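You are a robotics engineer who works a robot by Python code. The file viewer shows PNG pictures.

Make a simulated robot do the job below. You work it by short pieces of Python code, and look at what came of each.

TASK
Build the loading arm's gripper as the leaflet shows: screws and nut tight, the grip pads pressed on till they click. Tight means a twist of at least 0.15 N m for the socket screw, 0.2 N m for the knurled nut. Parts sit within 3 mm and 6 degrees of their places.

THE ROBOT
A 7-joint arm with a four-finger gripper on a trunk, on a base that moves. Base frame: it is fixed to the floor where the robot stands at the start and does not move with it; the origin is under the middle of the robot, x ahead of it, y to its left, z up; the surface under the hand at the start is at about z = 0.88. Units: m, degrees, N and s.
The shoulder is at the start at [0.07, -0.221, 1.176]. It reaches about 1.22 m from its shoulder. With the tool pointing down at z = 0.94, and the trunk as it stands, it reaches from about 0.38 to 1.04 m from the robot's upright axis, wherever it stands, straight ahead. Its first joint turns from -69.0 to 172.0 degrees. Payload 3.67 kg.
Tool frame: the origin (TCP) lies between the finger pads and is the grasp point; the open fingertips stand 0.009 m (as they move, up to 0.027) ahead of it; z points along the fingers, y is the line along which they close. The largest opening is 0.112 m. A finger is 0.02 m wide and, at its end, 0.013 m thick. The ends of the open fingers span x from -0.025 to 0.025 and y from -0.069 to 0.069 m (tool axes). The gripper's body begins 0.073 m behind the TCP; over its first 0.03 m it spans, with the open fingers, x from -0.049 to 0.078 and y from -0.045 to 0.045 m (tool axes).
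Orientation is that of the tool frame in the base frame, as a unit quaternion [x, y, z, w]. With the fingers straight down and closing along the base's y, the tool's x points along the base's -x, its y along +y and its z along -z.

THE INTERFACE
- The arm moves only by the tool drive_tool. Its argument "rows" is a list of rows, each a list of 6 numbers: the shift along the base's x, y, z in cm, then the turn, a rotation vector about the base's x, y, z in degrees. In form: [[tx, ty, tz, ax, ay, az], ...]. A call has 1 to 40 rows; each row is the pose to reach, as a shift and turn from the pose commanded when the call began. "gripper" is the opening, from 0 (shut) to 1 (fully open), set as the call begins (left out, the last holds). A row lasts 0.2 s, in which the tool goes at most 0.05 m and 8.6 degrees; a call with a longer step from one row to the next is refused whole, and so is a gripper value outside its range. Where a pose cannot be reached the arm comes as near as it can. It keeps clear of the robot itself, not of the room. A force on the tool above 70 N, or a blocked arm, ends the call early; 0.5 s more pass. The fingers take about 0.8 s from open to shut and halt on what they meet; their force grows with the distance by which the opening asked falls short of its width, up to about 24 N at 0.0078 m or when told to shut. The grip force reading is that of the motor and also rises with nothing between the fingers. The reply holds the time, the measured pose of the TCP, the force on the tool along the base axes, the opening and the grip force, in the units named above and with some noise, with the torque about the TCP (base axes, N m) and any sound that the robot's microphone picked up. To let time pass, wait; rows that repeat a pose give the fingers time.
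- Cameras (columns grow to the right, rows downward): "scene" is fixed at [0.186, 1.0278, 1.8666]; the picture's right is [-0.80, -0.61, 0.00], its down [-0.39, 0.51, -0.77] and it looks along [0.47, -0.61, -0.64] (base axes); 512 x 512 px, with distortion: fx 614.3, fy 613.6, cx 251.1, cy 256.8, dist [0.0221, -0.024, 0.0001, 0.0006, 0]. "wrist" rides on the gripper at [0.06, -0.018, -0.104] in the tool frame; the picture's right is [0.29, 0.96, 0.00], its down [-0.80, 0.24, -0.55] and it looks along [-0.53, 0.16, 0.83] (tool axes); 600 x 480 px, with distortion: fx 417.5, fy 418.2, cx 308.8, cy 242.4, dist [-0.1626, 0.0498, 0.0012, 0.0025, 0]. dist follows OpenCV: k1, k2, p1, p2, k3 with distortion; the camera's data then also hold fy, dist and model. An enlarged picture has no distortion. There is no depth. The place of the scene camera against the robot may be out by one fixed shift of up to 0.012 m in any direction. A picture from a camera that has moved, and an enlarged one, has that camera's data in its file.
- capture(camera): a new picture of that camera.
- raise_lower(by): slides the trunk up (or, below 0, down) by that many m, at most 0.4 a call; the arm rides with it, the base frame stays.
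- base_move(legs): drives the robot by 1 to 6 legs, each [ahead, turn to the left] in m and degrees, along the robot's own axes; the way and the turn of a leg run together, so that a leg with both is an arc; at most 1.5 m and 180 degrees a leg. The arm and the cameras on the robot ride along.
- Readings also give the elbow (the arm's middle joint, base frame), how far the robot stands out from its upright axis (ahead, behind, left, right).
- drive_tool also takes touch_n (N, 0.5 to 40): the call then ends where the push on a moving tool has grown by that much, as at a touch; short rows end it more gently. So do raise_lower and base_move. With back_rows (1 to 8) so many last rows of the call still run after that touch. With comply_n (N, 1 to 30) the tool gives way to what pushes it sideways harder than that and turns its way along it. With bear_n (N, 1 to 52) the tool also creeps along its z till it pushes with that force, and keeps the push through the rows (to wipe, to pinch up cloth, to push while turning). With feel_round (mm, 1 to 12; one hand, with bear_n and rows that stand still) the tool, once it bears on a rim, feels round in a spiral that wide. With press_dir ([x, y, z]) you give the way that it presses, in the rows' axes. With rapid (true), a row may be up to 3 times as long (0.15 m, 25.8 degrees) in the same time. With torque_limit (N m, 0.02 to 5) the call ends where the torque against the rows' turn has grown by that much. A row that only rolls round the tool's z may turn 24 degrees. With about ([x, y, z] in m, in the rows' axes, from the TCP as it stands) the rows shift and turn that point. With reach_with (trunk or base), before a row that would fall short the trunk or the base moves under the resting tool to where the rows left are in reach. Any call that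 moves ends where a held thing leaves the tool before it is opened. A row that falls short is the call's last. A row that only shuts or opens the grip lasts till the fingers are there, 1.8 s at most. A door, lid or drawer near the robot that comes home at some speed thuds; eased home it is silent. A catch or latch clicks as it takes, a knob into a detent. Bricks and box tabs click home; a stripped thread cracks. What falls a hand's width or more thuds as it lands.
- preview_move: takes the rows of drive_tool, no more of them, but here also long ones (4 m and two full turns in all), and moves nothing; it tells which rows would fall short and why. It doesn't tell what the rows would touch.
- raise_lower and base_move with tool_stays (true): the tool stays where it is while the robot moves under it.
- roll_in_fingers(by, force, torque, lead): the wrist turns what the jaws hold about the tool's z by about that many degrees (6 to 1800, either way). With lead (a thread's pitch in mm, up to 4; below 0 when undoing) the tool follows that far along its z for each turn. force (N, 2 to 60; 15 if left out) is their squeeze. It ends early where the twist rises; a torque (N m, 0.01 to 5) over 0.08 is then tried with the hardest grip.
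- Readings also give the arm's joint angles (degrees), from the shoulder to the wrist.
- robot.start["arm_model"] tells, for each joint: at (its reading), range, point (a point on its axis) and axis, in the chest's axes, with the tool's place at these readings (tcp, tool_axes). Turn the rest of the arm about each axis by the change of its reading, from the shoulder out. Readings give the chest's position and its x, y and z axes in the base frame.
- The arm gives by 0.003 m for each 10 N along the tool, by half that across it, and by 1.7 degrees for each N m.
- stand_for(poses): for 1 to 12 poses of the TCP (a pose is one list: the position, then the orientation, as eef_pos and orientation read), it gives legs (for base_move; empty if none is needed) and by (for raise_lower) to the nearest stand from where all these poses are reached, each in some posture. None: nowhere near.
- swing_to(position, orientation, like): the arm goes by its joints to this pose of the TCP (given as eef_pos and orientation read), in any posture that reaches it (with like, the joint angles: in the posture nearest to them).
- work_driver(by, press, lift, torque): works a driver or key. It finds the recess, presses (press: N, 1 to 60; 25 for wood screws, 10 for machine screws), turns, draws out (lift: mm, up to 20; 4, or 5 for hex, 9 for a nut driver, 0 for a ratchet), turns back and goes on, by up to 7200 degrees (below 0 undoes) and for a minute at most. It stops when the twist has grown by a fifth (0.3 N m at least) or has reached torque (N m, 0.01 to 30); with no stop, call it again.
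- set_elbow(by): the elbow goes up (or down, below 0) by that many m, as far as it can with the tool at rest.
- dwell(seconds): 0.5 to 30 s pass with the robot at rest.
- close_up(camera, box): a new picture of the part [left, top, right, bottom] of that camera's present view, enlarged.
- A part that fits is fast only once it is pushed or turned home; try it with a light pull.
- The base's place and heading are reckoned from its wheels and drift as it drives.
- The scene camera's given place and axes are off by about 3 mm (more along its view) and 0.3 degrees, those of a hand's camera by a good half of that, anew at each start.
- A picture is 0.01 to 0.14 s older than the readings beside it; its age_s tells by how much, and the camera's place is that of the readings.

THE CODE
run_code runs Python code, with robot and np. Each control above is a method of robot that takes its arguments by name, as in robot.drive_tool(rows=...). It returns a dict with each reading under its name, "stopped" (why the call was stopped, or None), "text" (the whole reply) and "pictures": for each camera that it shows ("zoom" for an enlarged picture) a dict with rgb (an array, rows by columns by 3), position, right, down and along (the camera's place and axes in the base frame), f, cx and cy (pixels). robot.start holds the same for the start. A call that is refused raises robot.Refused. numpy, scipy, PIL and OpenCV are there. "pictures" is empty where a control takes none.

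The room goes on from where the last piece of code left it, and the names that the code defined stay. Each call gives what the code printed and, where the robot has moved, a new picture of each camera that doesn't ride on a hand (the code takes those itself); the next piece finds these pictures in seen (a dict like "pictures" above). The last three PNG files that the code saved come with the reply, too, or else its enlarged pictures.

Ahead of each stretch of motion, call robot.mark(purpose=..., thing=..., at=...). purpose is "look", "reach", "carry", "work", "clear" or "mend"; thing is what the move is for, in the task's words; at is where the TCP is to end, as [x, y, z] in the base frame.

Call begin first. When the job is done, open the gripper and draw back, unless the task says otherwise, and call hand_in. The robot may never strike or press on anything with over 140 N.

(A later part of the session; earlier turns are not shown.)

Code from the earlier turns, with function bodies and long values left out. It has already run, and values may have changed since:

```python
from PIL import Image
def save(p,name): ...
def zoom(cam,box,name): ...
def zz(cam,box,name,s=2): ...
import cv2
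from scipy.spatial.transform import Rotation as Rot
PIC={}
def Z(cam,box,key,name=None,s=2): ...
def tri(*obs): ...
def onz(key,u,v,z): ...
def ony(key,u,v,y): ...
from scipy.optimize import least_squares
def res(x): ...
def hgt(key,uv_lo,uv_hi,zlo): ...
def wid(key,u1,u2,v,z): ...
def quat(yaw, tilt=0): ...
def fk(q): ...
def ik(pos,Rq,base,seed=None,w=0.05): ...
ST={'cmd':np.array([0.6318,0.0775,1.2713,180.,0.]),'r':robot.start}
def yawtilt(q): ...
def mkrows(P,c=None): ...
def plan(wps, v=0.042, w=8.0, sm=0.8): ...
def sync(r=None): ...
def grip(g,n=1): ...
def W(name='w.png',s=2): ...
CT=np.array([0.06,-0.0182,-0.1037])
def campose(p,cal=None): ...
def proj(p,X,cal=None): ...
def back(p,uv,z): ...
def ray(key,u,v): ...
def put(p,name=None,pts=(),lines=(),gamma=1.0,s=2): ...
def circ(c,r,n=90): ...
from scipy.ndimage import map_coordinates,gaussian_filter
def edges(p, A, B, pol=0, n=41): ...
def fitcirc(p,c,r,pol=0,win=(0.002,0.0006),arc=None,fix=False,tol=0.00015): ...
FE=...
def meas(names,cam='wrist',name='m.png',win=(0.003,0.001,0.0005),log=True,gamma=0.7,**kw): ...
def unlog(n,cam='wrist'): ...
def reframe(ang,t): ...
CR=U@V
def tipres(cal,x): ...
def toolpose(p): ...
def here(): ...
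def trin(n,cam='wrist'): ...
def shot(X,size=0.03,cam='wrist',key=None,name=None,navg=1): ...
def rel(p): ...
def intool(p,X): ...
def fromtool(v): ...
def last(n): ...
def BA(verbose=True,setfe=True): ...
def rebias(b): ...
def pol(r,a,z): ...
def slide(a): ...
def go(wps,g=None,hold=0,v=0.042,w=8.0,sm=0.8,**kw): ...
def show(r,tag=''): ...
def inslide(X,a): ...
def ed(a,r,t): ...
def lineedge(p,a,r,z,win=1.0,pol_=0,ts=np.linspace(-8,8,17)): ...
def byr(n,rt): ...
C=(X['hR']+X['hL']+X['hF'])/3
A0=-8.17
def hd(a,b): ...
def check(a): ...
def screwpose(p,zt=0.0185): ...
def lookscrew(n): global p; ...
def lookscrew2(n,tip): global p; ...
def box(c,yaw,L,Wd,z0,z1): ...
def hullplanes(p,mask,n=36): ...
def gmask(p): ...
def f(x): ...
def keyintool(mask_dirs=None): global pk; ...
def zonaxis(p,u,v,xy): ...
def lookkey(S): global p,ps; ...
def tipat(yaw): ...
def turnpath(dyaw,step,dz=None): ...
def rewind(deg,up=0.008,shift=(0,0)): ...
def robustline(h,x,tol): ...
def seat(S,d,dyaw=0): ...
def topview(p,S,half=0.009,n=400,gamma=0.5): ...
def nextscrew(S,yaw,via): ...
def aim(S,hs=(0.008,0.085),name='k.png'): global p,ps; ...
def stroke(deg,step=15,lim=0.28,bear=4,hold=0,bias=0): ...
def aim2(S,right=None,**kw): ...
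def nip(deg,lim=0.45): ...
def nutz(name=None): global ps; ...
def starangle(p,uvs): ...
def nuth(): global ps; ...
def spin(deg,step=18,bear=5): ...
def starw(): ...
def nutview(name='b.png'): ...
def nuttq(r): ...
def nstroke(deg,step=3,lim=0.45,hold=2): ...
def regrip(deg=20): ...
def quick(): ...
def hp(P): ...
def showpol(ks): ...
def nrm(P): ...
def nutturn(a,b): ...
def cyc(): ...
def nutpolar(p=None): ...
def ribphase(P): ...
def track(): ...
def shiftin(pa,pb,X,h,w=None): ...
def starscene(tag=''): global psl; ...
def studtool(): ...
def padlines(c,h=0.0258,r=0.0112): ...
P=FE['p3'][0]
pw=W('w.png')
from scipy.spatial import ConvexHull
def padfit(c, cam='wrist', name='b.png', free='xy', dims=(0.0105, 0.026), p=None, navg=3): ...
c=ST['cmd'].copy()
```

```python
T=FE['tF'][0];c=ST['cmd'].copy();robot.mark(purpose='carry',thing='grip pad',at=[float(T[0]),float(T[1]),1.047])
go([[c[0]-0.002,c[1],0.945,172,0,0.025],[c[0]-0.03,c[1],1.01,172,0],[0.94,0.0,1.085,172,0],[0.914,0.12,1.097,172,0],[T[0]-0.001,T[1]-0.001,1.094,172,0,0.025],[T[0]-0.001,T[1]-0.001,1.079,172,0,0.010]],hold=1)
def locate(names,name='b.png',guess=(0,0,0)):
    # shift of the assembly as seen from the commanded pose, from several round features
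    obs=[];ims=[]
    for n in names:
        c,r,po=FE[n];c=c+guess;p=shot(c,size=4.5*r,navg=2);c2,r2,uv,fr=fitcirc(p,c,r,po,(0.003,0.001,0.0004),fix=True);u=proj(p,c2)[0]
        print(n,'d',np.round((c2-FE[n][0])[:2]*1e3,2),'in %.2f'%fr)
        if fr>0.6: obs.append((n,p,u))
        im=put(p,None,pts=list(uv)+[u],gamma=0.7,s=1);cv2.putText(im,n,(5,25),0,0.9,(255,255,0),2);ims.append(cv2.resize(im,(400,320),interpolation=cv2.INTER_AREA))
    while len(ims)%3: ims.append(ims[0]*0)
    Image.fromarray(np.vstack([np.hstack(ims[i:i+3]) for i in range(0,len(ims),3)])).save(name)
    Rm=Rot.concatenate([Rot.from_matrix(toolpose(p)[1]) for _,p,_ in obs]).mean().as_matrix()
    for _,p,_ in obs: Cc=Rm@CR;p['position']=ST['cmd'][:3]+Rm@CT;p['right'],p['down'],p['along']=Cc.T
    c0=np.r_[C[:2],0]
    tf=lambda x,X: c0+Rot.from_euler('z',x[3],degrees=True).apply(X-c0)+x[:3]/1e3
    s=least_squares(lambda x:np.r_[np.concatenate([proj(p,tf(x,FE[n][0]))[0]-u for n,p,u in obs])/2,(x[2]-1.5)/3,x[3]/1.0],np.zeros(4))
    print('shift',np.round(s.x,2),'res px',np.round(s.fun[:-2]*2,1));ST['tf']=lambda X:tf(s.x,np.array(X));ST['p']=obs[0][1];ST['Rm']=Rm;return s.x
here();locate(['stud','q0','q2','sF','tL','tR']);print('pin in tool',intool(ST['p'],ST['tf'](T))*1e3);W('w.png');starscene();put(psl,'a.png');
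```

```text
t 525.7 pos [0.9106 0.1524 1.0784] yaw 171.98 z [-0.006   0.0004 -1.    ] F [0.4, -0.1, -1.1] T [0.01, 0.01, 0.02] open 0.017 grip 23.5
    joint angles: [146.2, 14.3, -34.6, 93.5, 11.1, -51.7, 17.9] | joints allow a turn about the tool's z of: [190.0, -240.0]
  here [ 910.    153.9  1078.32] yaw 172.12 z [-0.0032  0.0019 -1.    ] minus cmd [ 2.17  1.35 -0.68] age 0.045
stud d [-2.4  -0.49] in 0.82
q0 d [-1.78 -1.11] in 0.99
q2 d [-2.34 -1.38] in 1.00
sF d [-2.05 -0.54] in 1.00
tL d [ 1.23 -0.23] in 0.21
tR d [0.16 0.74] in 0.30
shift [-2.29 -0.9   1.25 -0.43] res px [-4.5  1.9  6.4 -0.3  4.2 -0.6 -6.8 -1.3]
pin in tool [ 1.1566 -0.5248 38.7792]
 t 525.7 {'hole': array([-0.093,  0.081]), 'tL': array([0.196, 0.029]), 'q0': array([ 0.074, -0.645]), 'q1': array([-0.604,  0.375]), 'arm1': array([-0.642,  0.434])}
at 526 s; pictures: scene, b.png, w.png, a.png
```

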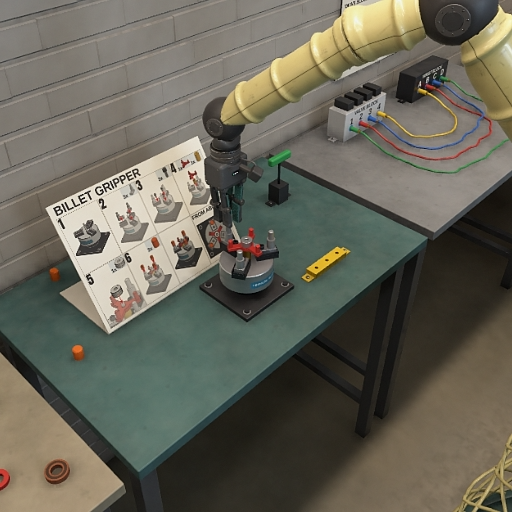

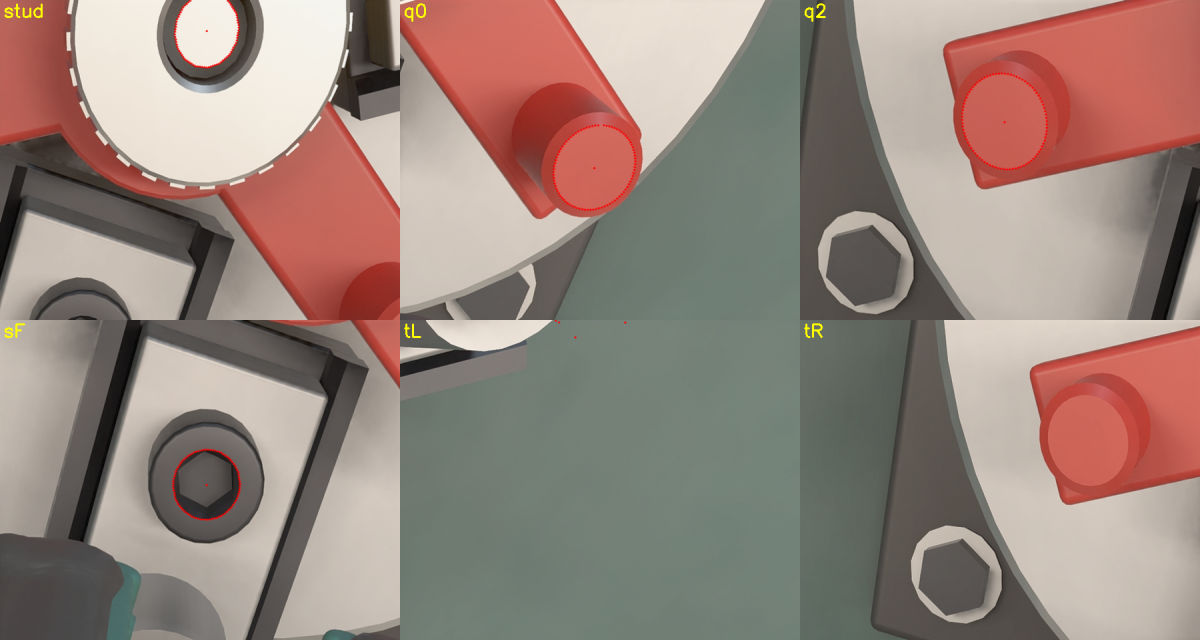

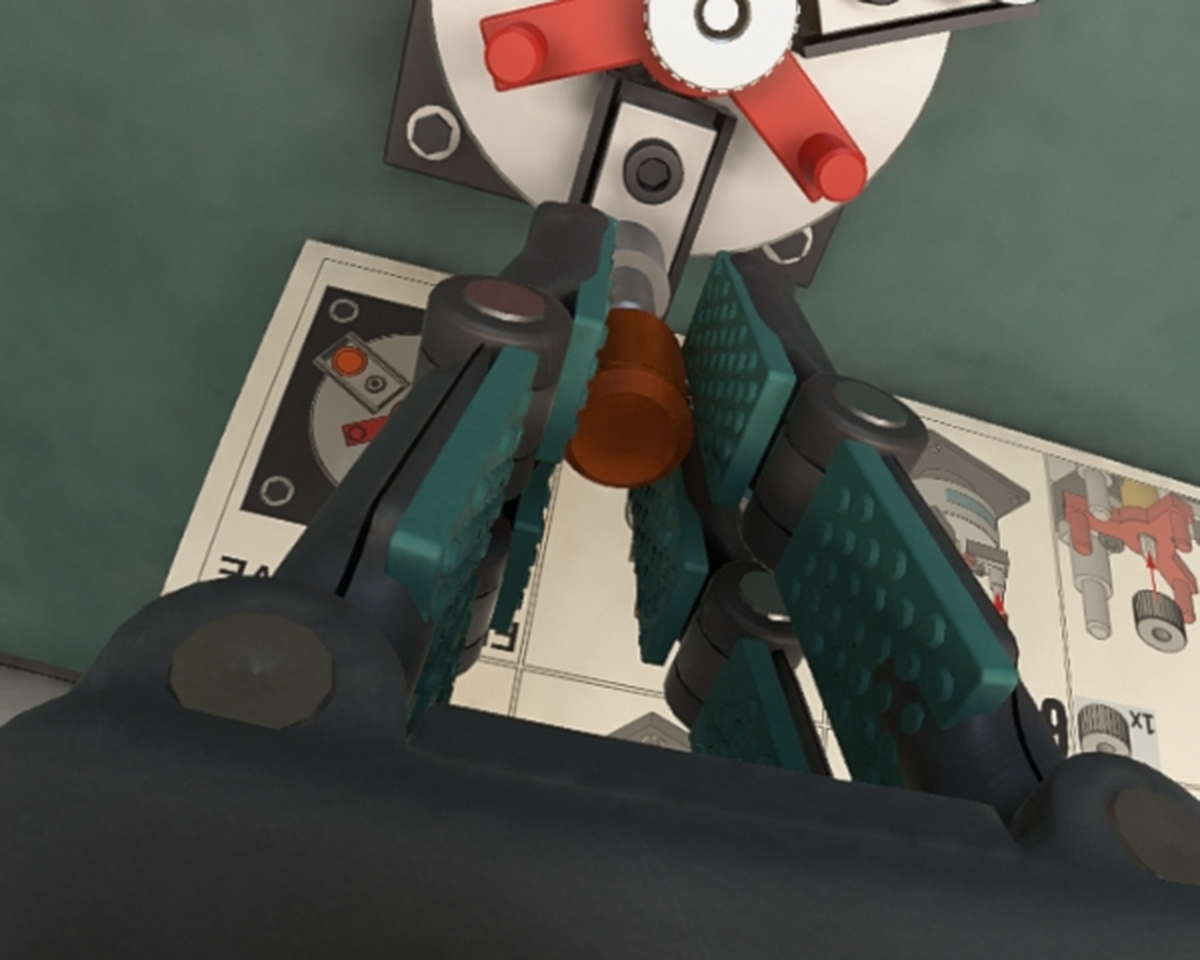

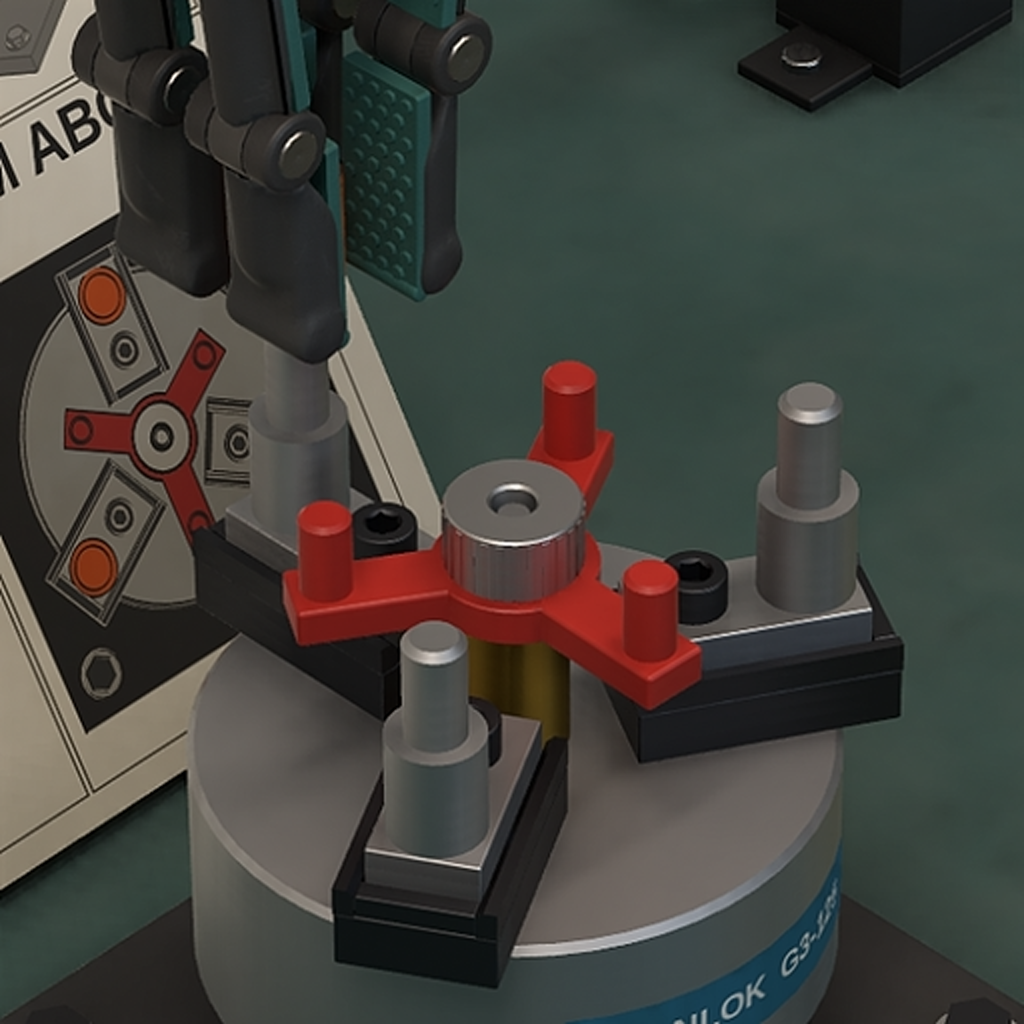

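```python
for k in range(3): FE['q%d'%k][0]=pol(0.036,A0+60+120*k-2.1,1.0297)
c=ST['cmd'].copy();x,y=c[0]-0.001,c[1]+0.0004
r=go([[x,y,1.074,172,0,0.004],[x,y,1.046,172,0,0.004]],sm=0.3,touch_n=5);print(ST['cmd'])
here();locate(['sF','q0','q2'],guess=(-0.002,-0.0005,0));print('pin in tool',intool(ST['p'],ST['tf'](T))*1e3)
padfit(fromtool([0,0,0.0025]),free='xyz',dims=(0.0106,0.0266),name='c.png');starscene();put(psl,'a.png');
```

```text
t 527.3 pos [0.909  0.1544 1.0653] yaw 171.98 z [-0.006   0.0004 -1.    ] F [0.7, -1.4, -0.2] T [-0.03, -0.02, 0.03] open 0.017 grip 23.5
    joint angles: [145.5, 14.5, -34.3, 94.0, 11.2, -50.5, 17.9] | joints allow a turn about the tool's z of: [190.0, -240.0] | stopped in row 6: the force on the tool changed by as much as was asked; the commanded pose now lies on the row's line, as far along as the tool got
[  0.9068   0.153    1.0653 172.       0.    ]
  here [ 908.24  154.16 1066.79] yaw 172.11 z [-0.0018  0.0007 -1.    ] minus cmd [1.41 1.21 1.52] age 0.047
sF d [-2.02 -1.06] in 1.00
q0 d [-2.   -1.85] in 0.98
q2 d [-1.88 -1.46] in 1.00
shift [-1.81 -1.46 -0.91  0.14] res px [-5.5 -0.7  2.7 -0.5  2.1  1.2]
pin in tool [-0.3893 -0.6926 27.2065]
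pad top [ 906.73  153.04 1062.43] r,h [10.6 26.6] inl 0.44 in tool [0.11 0.07 2.84]
 t 527.3 {'hole': array([-0.049,  0.034]), 'tL': array([0.222, 0.015]), 'q0': array([ 0.047, -0.618]), 'q1': array([-0.597,  0.391]), 'arm1': array([-0.649,  0.446])}
at 527 s; pictures: scene, b.png, c.png, a.png
```

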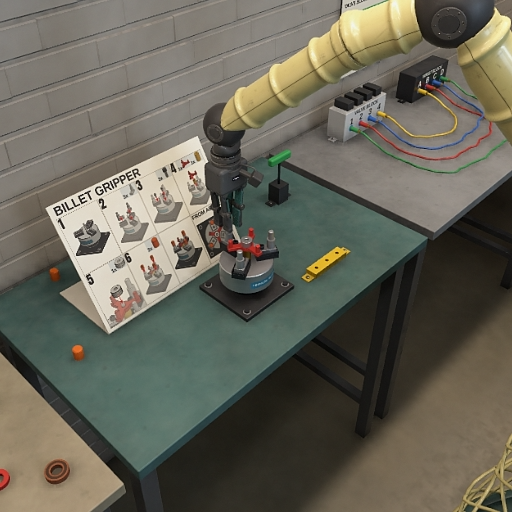

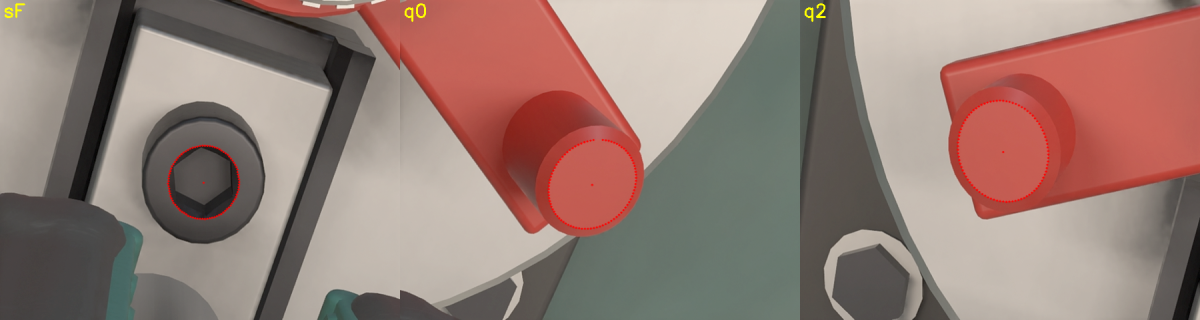

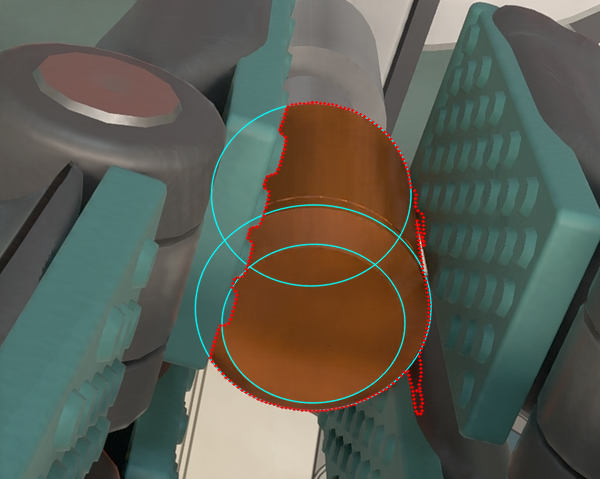

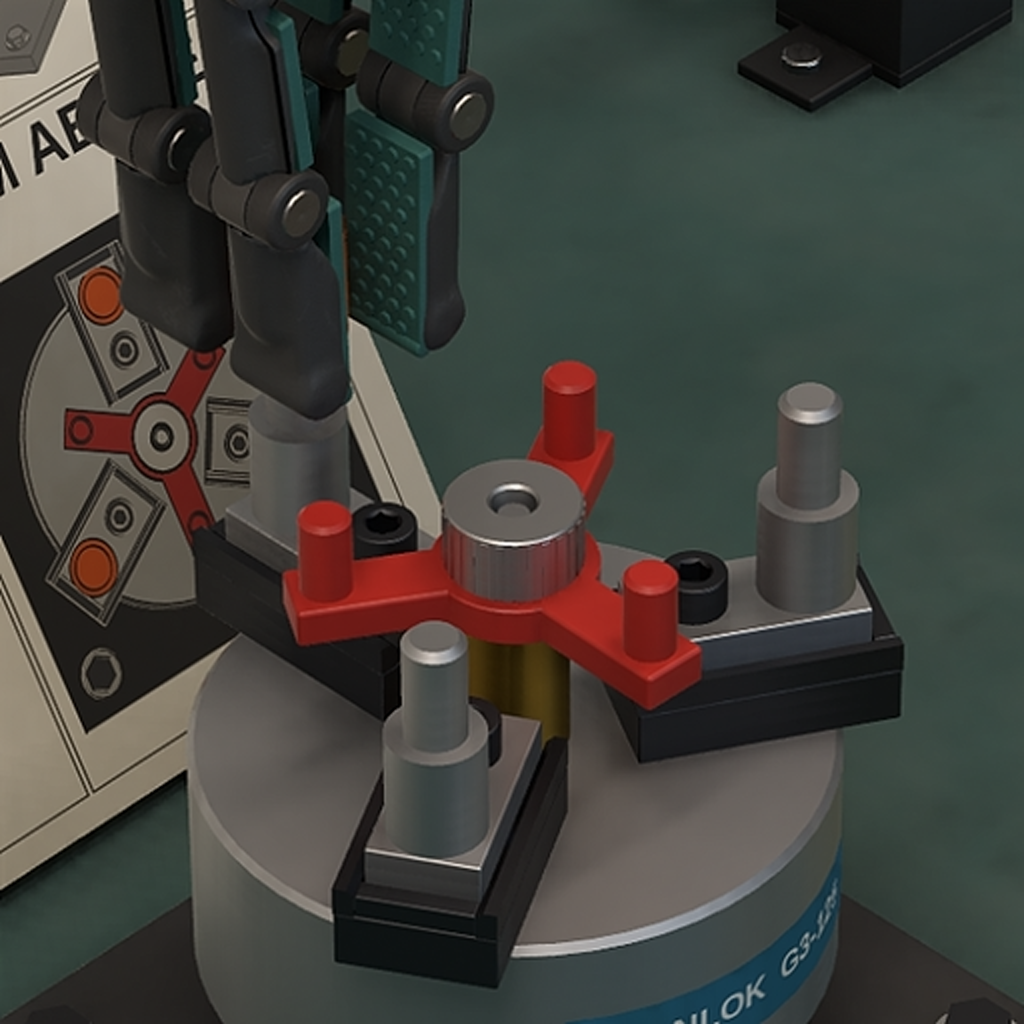

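```python
c=ST['cmd'].copy();x,y=c[0],c[1]-0.0004
robot.mark(purpose='work',thing='grip pad',at=[float(T[0]),float(T[1]),1.046])
r=go([[x,y,1.063,172,0,0.003],[x,y,1.041,172,0,0.003]],sm=0.3,touch_n=13);print(ST['cmd'])
def padstate(names,pin,g=(-0.002,-0.001,0)):
    here();locate(names,guess=g);a=intool(ST['p'],ST['tf'](FE[pin][0]))*1e3;print('pin in tool',a)
    X,p=padfit(fromtool([0,0,0.0025]),free='xyz',dims=(0.0106,0.0266),name='c.png');print('pad top over pin top %.1f'%(a[2]-intool(p,X)[2]*1e3))
    put(shot(FE['stud'][0],0.05,cam='scene',navg=2),'a.png')
padstate(['sF','q0','q2'],'tF')
```

```text
t 529.6 pos [0.9091 0.1526 1.0455] yaw 172.20 z [ 0.  0. -1.] F [4.6, -0.9, 9.0] T [-0.06, 0.01, -0.02] open 0.017 grip 23.7
    joint angles: [144.3, 15.2, -33.8, 94.5, 11.4, -48.6, 17.7] | joints allow a turn about the tool's z of: [190.0, -240.0] | heard: snap
[  0.9068   0.1526   1.041  172.       0.    ]
  here [ 909.25  153.23 1047.71] yaw 172.06 z [ 0.0001 -0.0001 -1.    ] minus cmd [2.42 0.67 6.71] age 0.02
sF d [-3.48 -1.38] in 1.00
q0 d [-3.24 -3.54] in 0.86
q2 d [-2.69 -0.75] in 0.98
shift [-1.93 -1.38 -5.55  0.15] res px [-6.7 -0.   3.2 -0.9  2.5  1. ]
pin in tool [-0.1183 -0.2152  7.5751]
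pad top [ 906.87  152.6  1038.08] r,h [10.6 26.6] inl 0.46 in tool [-0.03  0.05  2.92]
pad top over pin top 4.7
at 530 s; pictures: scene, b.png, c.png, a.png
```

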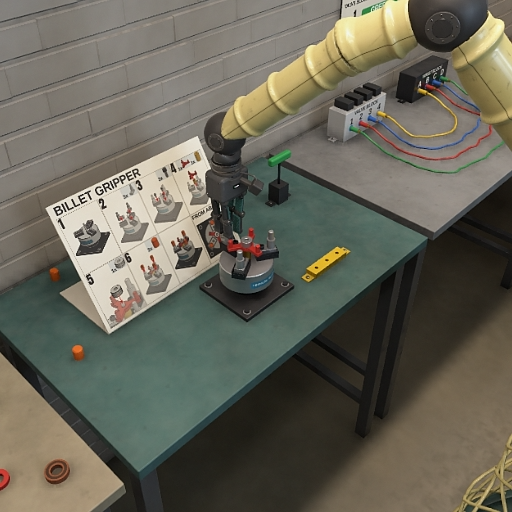

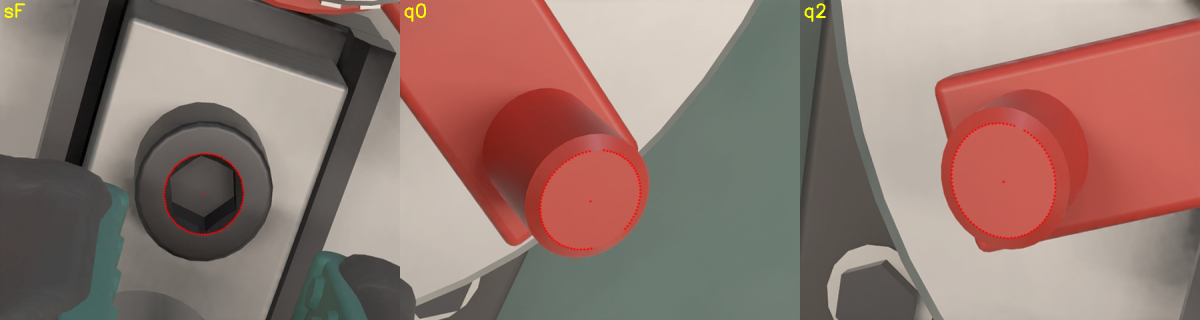

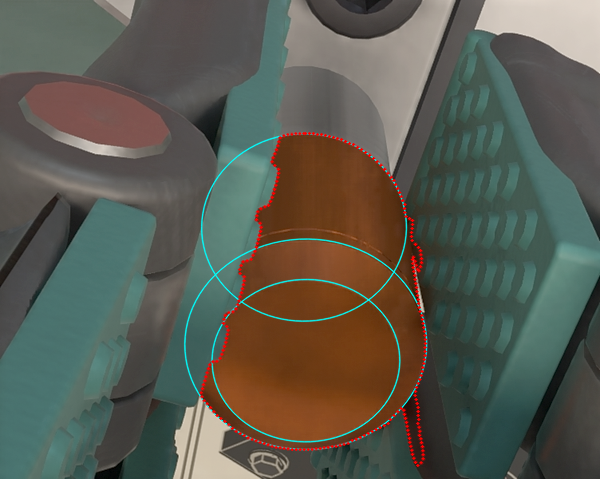

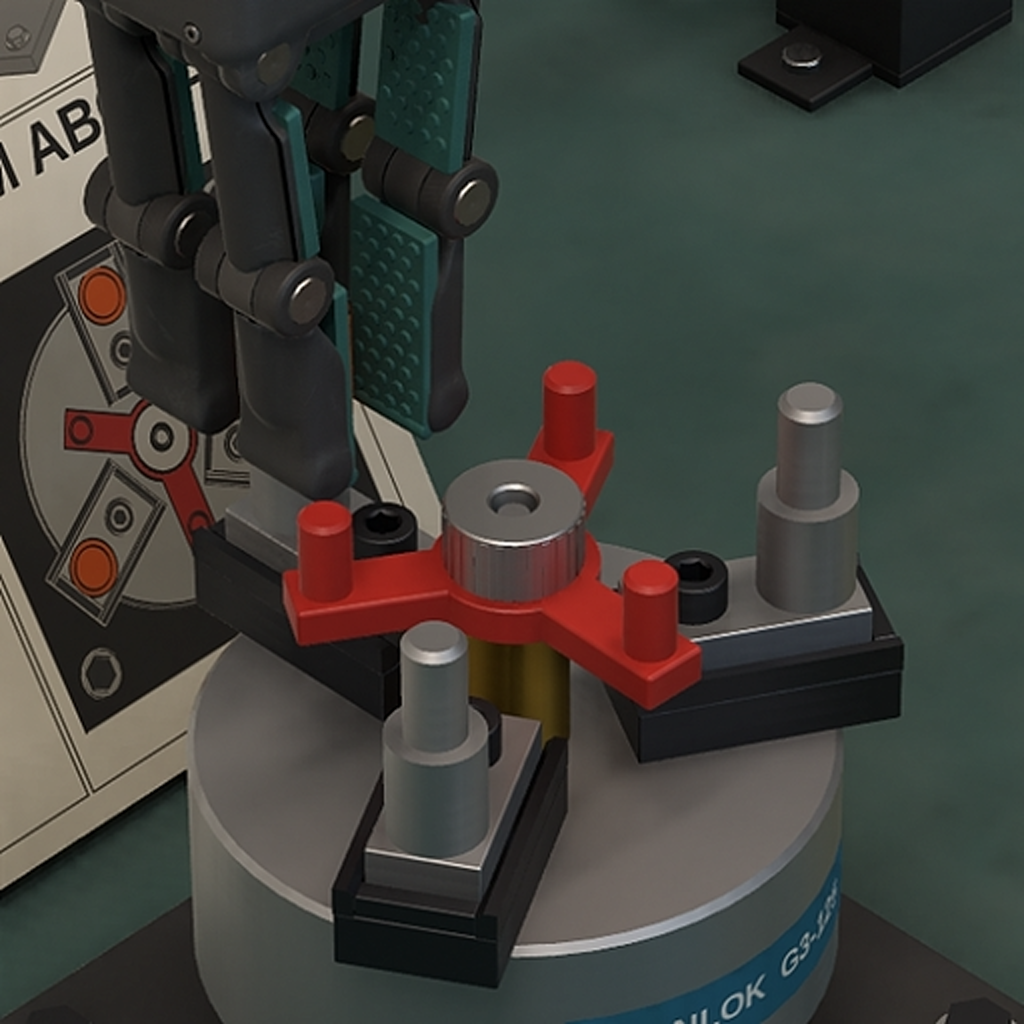

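```python
c=ST['cmd'].copy()
r=go([[c[0]+0.0005,c[1],1.0478,172,0,0.003]],sm=0.2,hold=2);padstate(['sF','q0','q2'],'tF')
```

```text
t 530.7 pos [0.9092 0.1526 1.0455] yaw 172.09 z [-0.004   0.0003 -1.    ] F [-1.2, -2.5, -6.1] T [-0.06, -0.13, 0.0] open 0.0172 grip 24.2
    mean force: [-0.41, -1.82, -5.58] | joint angles: [144.4, 15.1, -33.8, 94.5, 11.4, -48.7, 17.7] | joints allow a turn about the tool's z of: [190.0, -240.0]
  here [ 910.05  153.26 1046.93] yaw 172.07 z [-0.0009 -0.0019 -1.    ] minus cmd [ 2.71  0.7  -0.87] age 0.027
sF d [-1.18 -0.78] in 1.00
q0 d [-1.2  -1.04] in 0.97
q2 d [-1.27 -1.63] in 0.98
shift [-1.47 -1.37  1.14  0.13] res px [-6.4 -0.6  2.9 -0.8  2.6  1.3]
pin in tool [-0.0912 -0.2262  7.6868]
pad top [ 907.3   152.58 1044.97] r,h [10.6 26.6] inl 0.47 in tool [0.04 0.02 2.83]
pad top over pin top 4.9
at 531 s; pictures: scene, b.png, c.png, a.png
```

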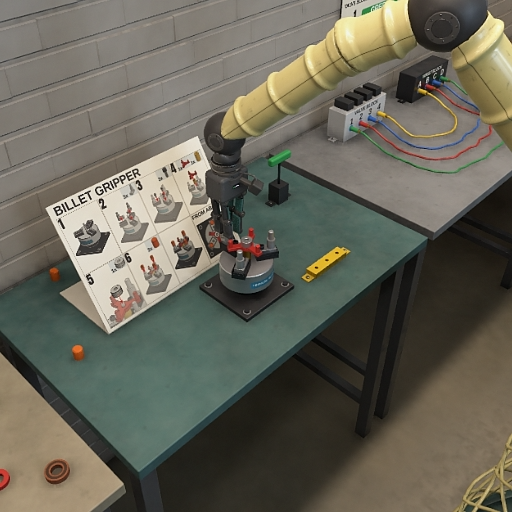

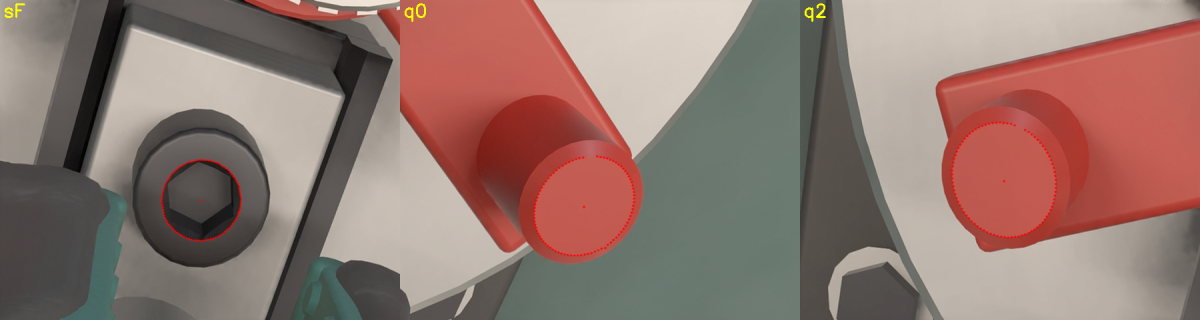

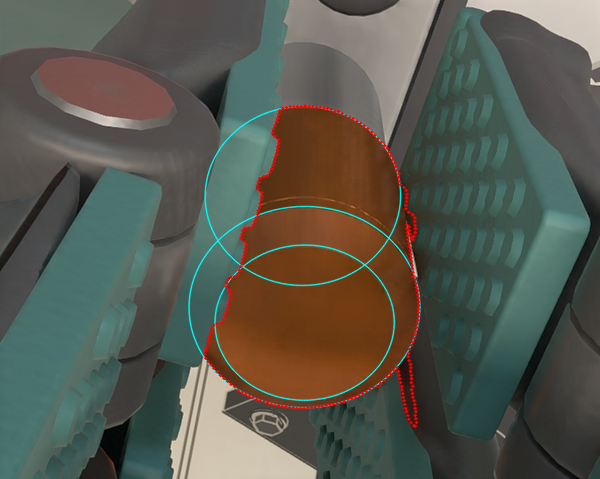

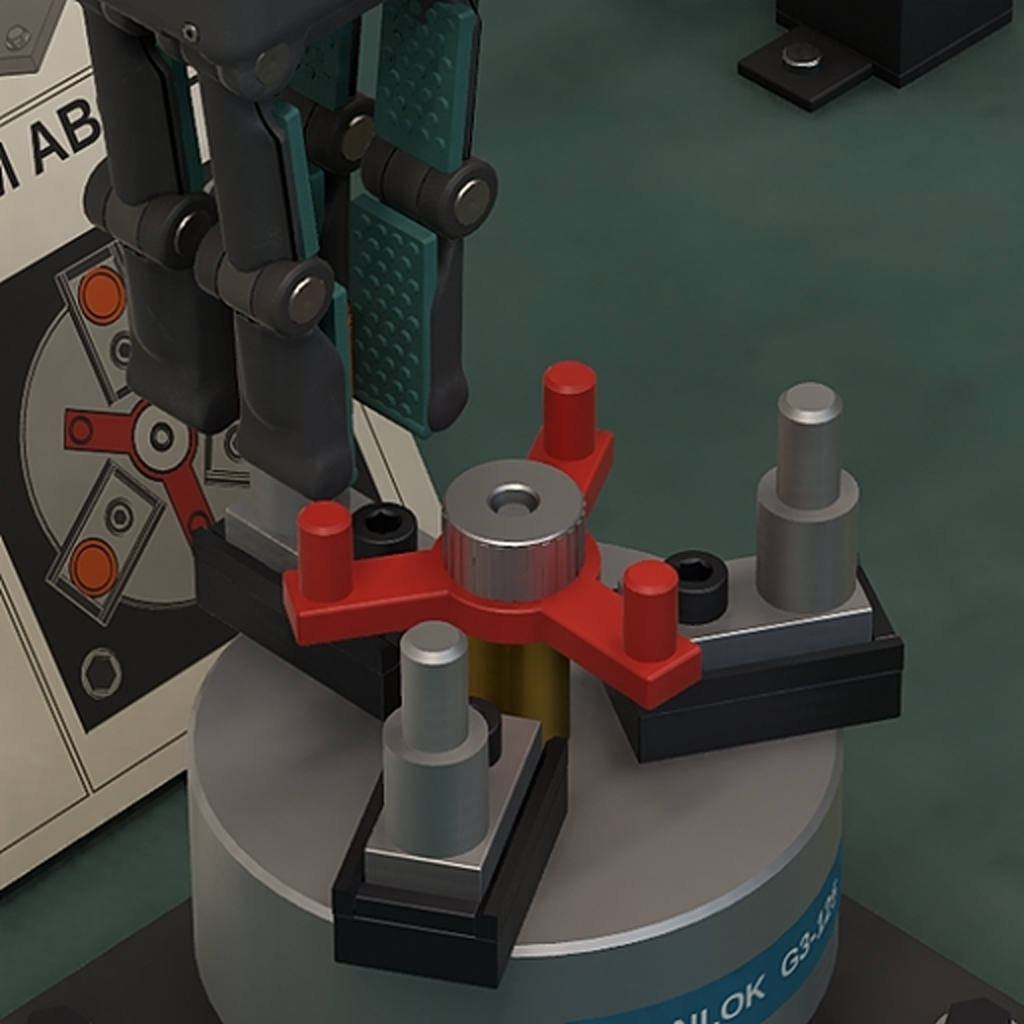

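```python
def zoomscene(box,key,navg=2):
    ps_=[robot.close_up(camera='scene',box=box)['pictures']['zoom'] for _ in range(navg)];p=ps_[0];p['rgb']=np.mean([q['rgb'] for q in ps_],0).round().astype(np.uint8);p['cam']='scene';p['s']=2;PIC[key]=p;return p
p=zoomscene([0,0,512,512],'full')
L=[circ(np.array([0,0,0.0]),0.3),circ(np.array([0,0,0.3]),0.3),circ(np.array([0.327,0.442,0.0]),0.3),circ(np.array([0.327,0.442,0.3]),0.3)]
put(p,'a.png',lines=L,gamma=0.7)
put(zoomscene([340,340,512,512],'br'),'b.png',gamma=0.6)
put(zoomscene([0,200,150,350],'wl',4),'c.png',gamma=0.6)
print(robot.start['text'])
```

```text
t: 0.0
eef_pos: [0.6318, 0.0775, 1.2713]
orientation: [0.0, 1.0, 0.0, 0.0]
force: [1.1, 0.3, 0.1]
wrist_torque: [0.0, -0.02, 0.01]
opening: 0.1118
grip_force: 0.0
joint angles: [165.5, -8.8, 26.1, 98.3, 1.5, -64.9, 26.8]
elbow: [0.2316, -0.1246, 1.6638]
trunk travel left (down, up): [-0.624, 0.216]
robot x, y, heading: [-0.0012, -0.0006, -0.0]
stands out: [0.695, 0.28, 0.3, 0.3]
chest position: [0.0014, -0.0015, 1.1751]
chest axes: [[1.0, 0.0, -0.0001], [0.0, 1.0, 0.0001], [0.0001, -0.0001, 1.0]]
at 531 s; pictures: a.png, b.png, c.png
```

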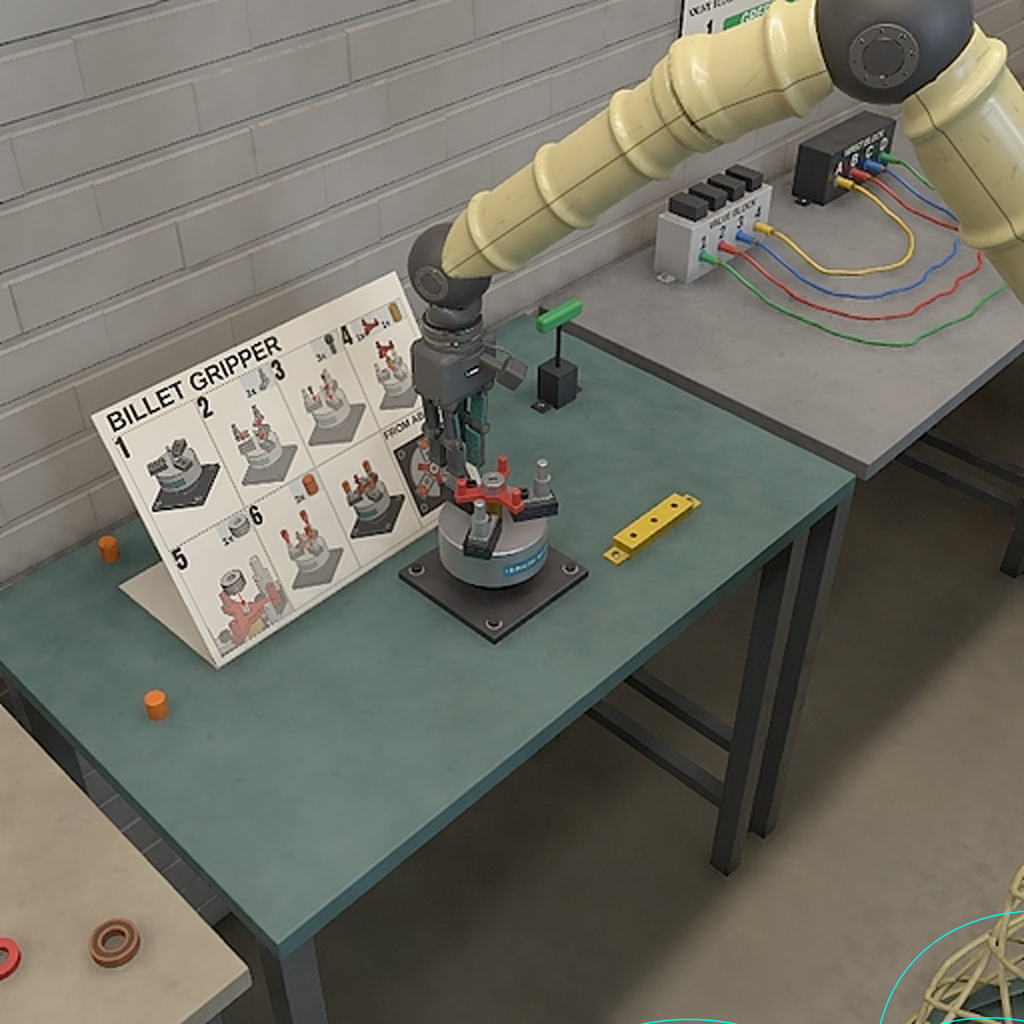

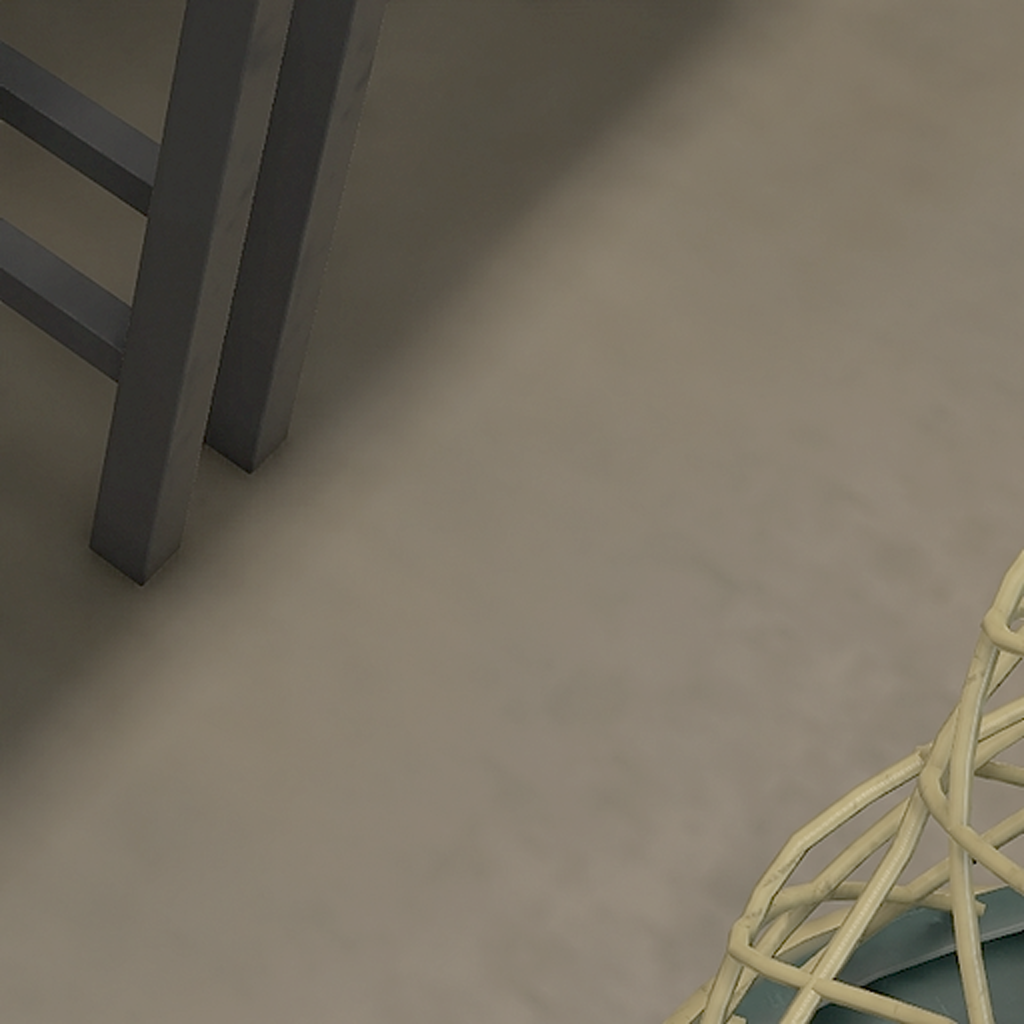

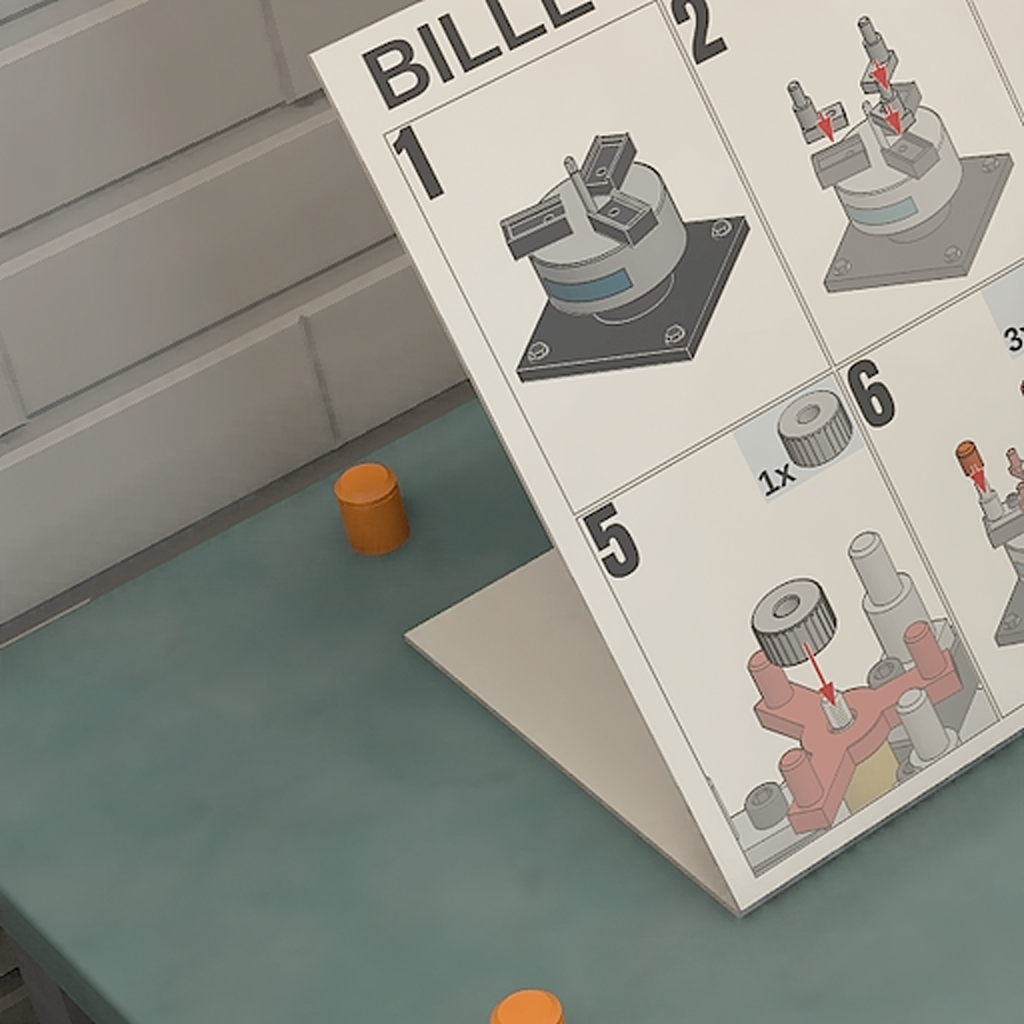

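```python
zt=0.8792
fl,fr_=onz('full',277,945,zt),onz('full',854,476,zt);print('front corners',fl,fr_,hd(fr_,fl))
b1,b2,b3=onz('wl',0,648,zt),onz('wl',476,397,zt),onz('full',530,310,zt);print('back edge',b1,b2,b3,hd(b3,b1))
print('left edge',onz('wl',0,885,zt),onz('wl',130,1020,zt))
print('leaflet base',onz('wl',405,635,zt+0.003),onz('wl',740,912,zt+0.003))
print('beige corner',onz('full',250,968,0.88),onz('full',250,968,0.95))
put(zoomscene([20,370,150,500],'gap',4),'a.png',gamma=0.5)
put(zoomscene([230,90,340,200],'wr',4),'b.png',gamma=0.6)
p=robot.close_up(camera='wrist',box=[0,290,125,390])['pictures']['zoom'];p['cam']='wrist';p['s']=2;PIC['ww']=p;put(p,'c.png',gamma=0.6);
```

```text
front corners [0.7215 0.6597 0.8792] [ 0.5893 -0.2752  0.8792] 81.94649356930786
back edge [1.3044 0.5191 0.8792] [1.2773 0.3317 0.8792] [ 1.177  -0.3747  0.8792] 81.8884124018695
left edge [1.21   0.5886 0.8792] [1.1285 0.6007 0.8792]
leaflet base [1.1945 0.4345 0.8822] [1.0064 0.4579 0.8822]
beige corner [0.7245 0.6898 0.88  ] [0.6878 0.7137 0.95  ]
at 531 s; pictures: a.png, b.png, c.png
```

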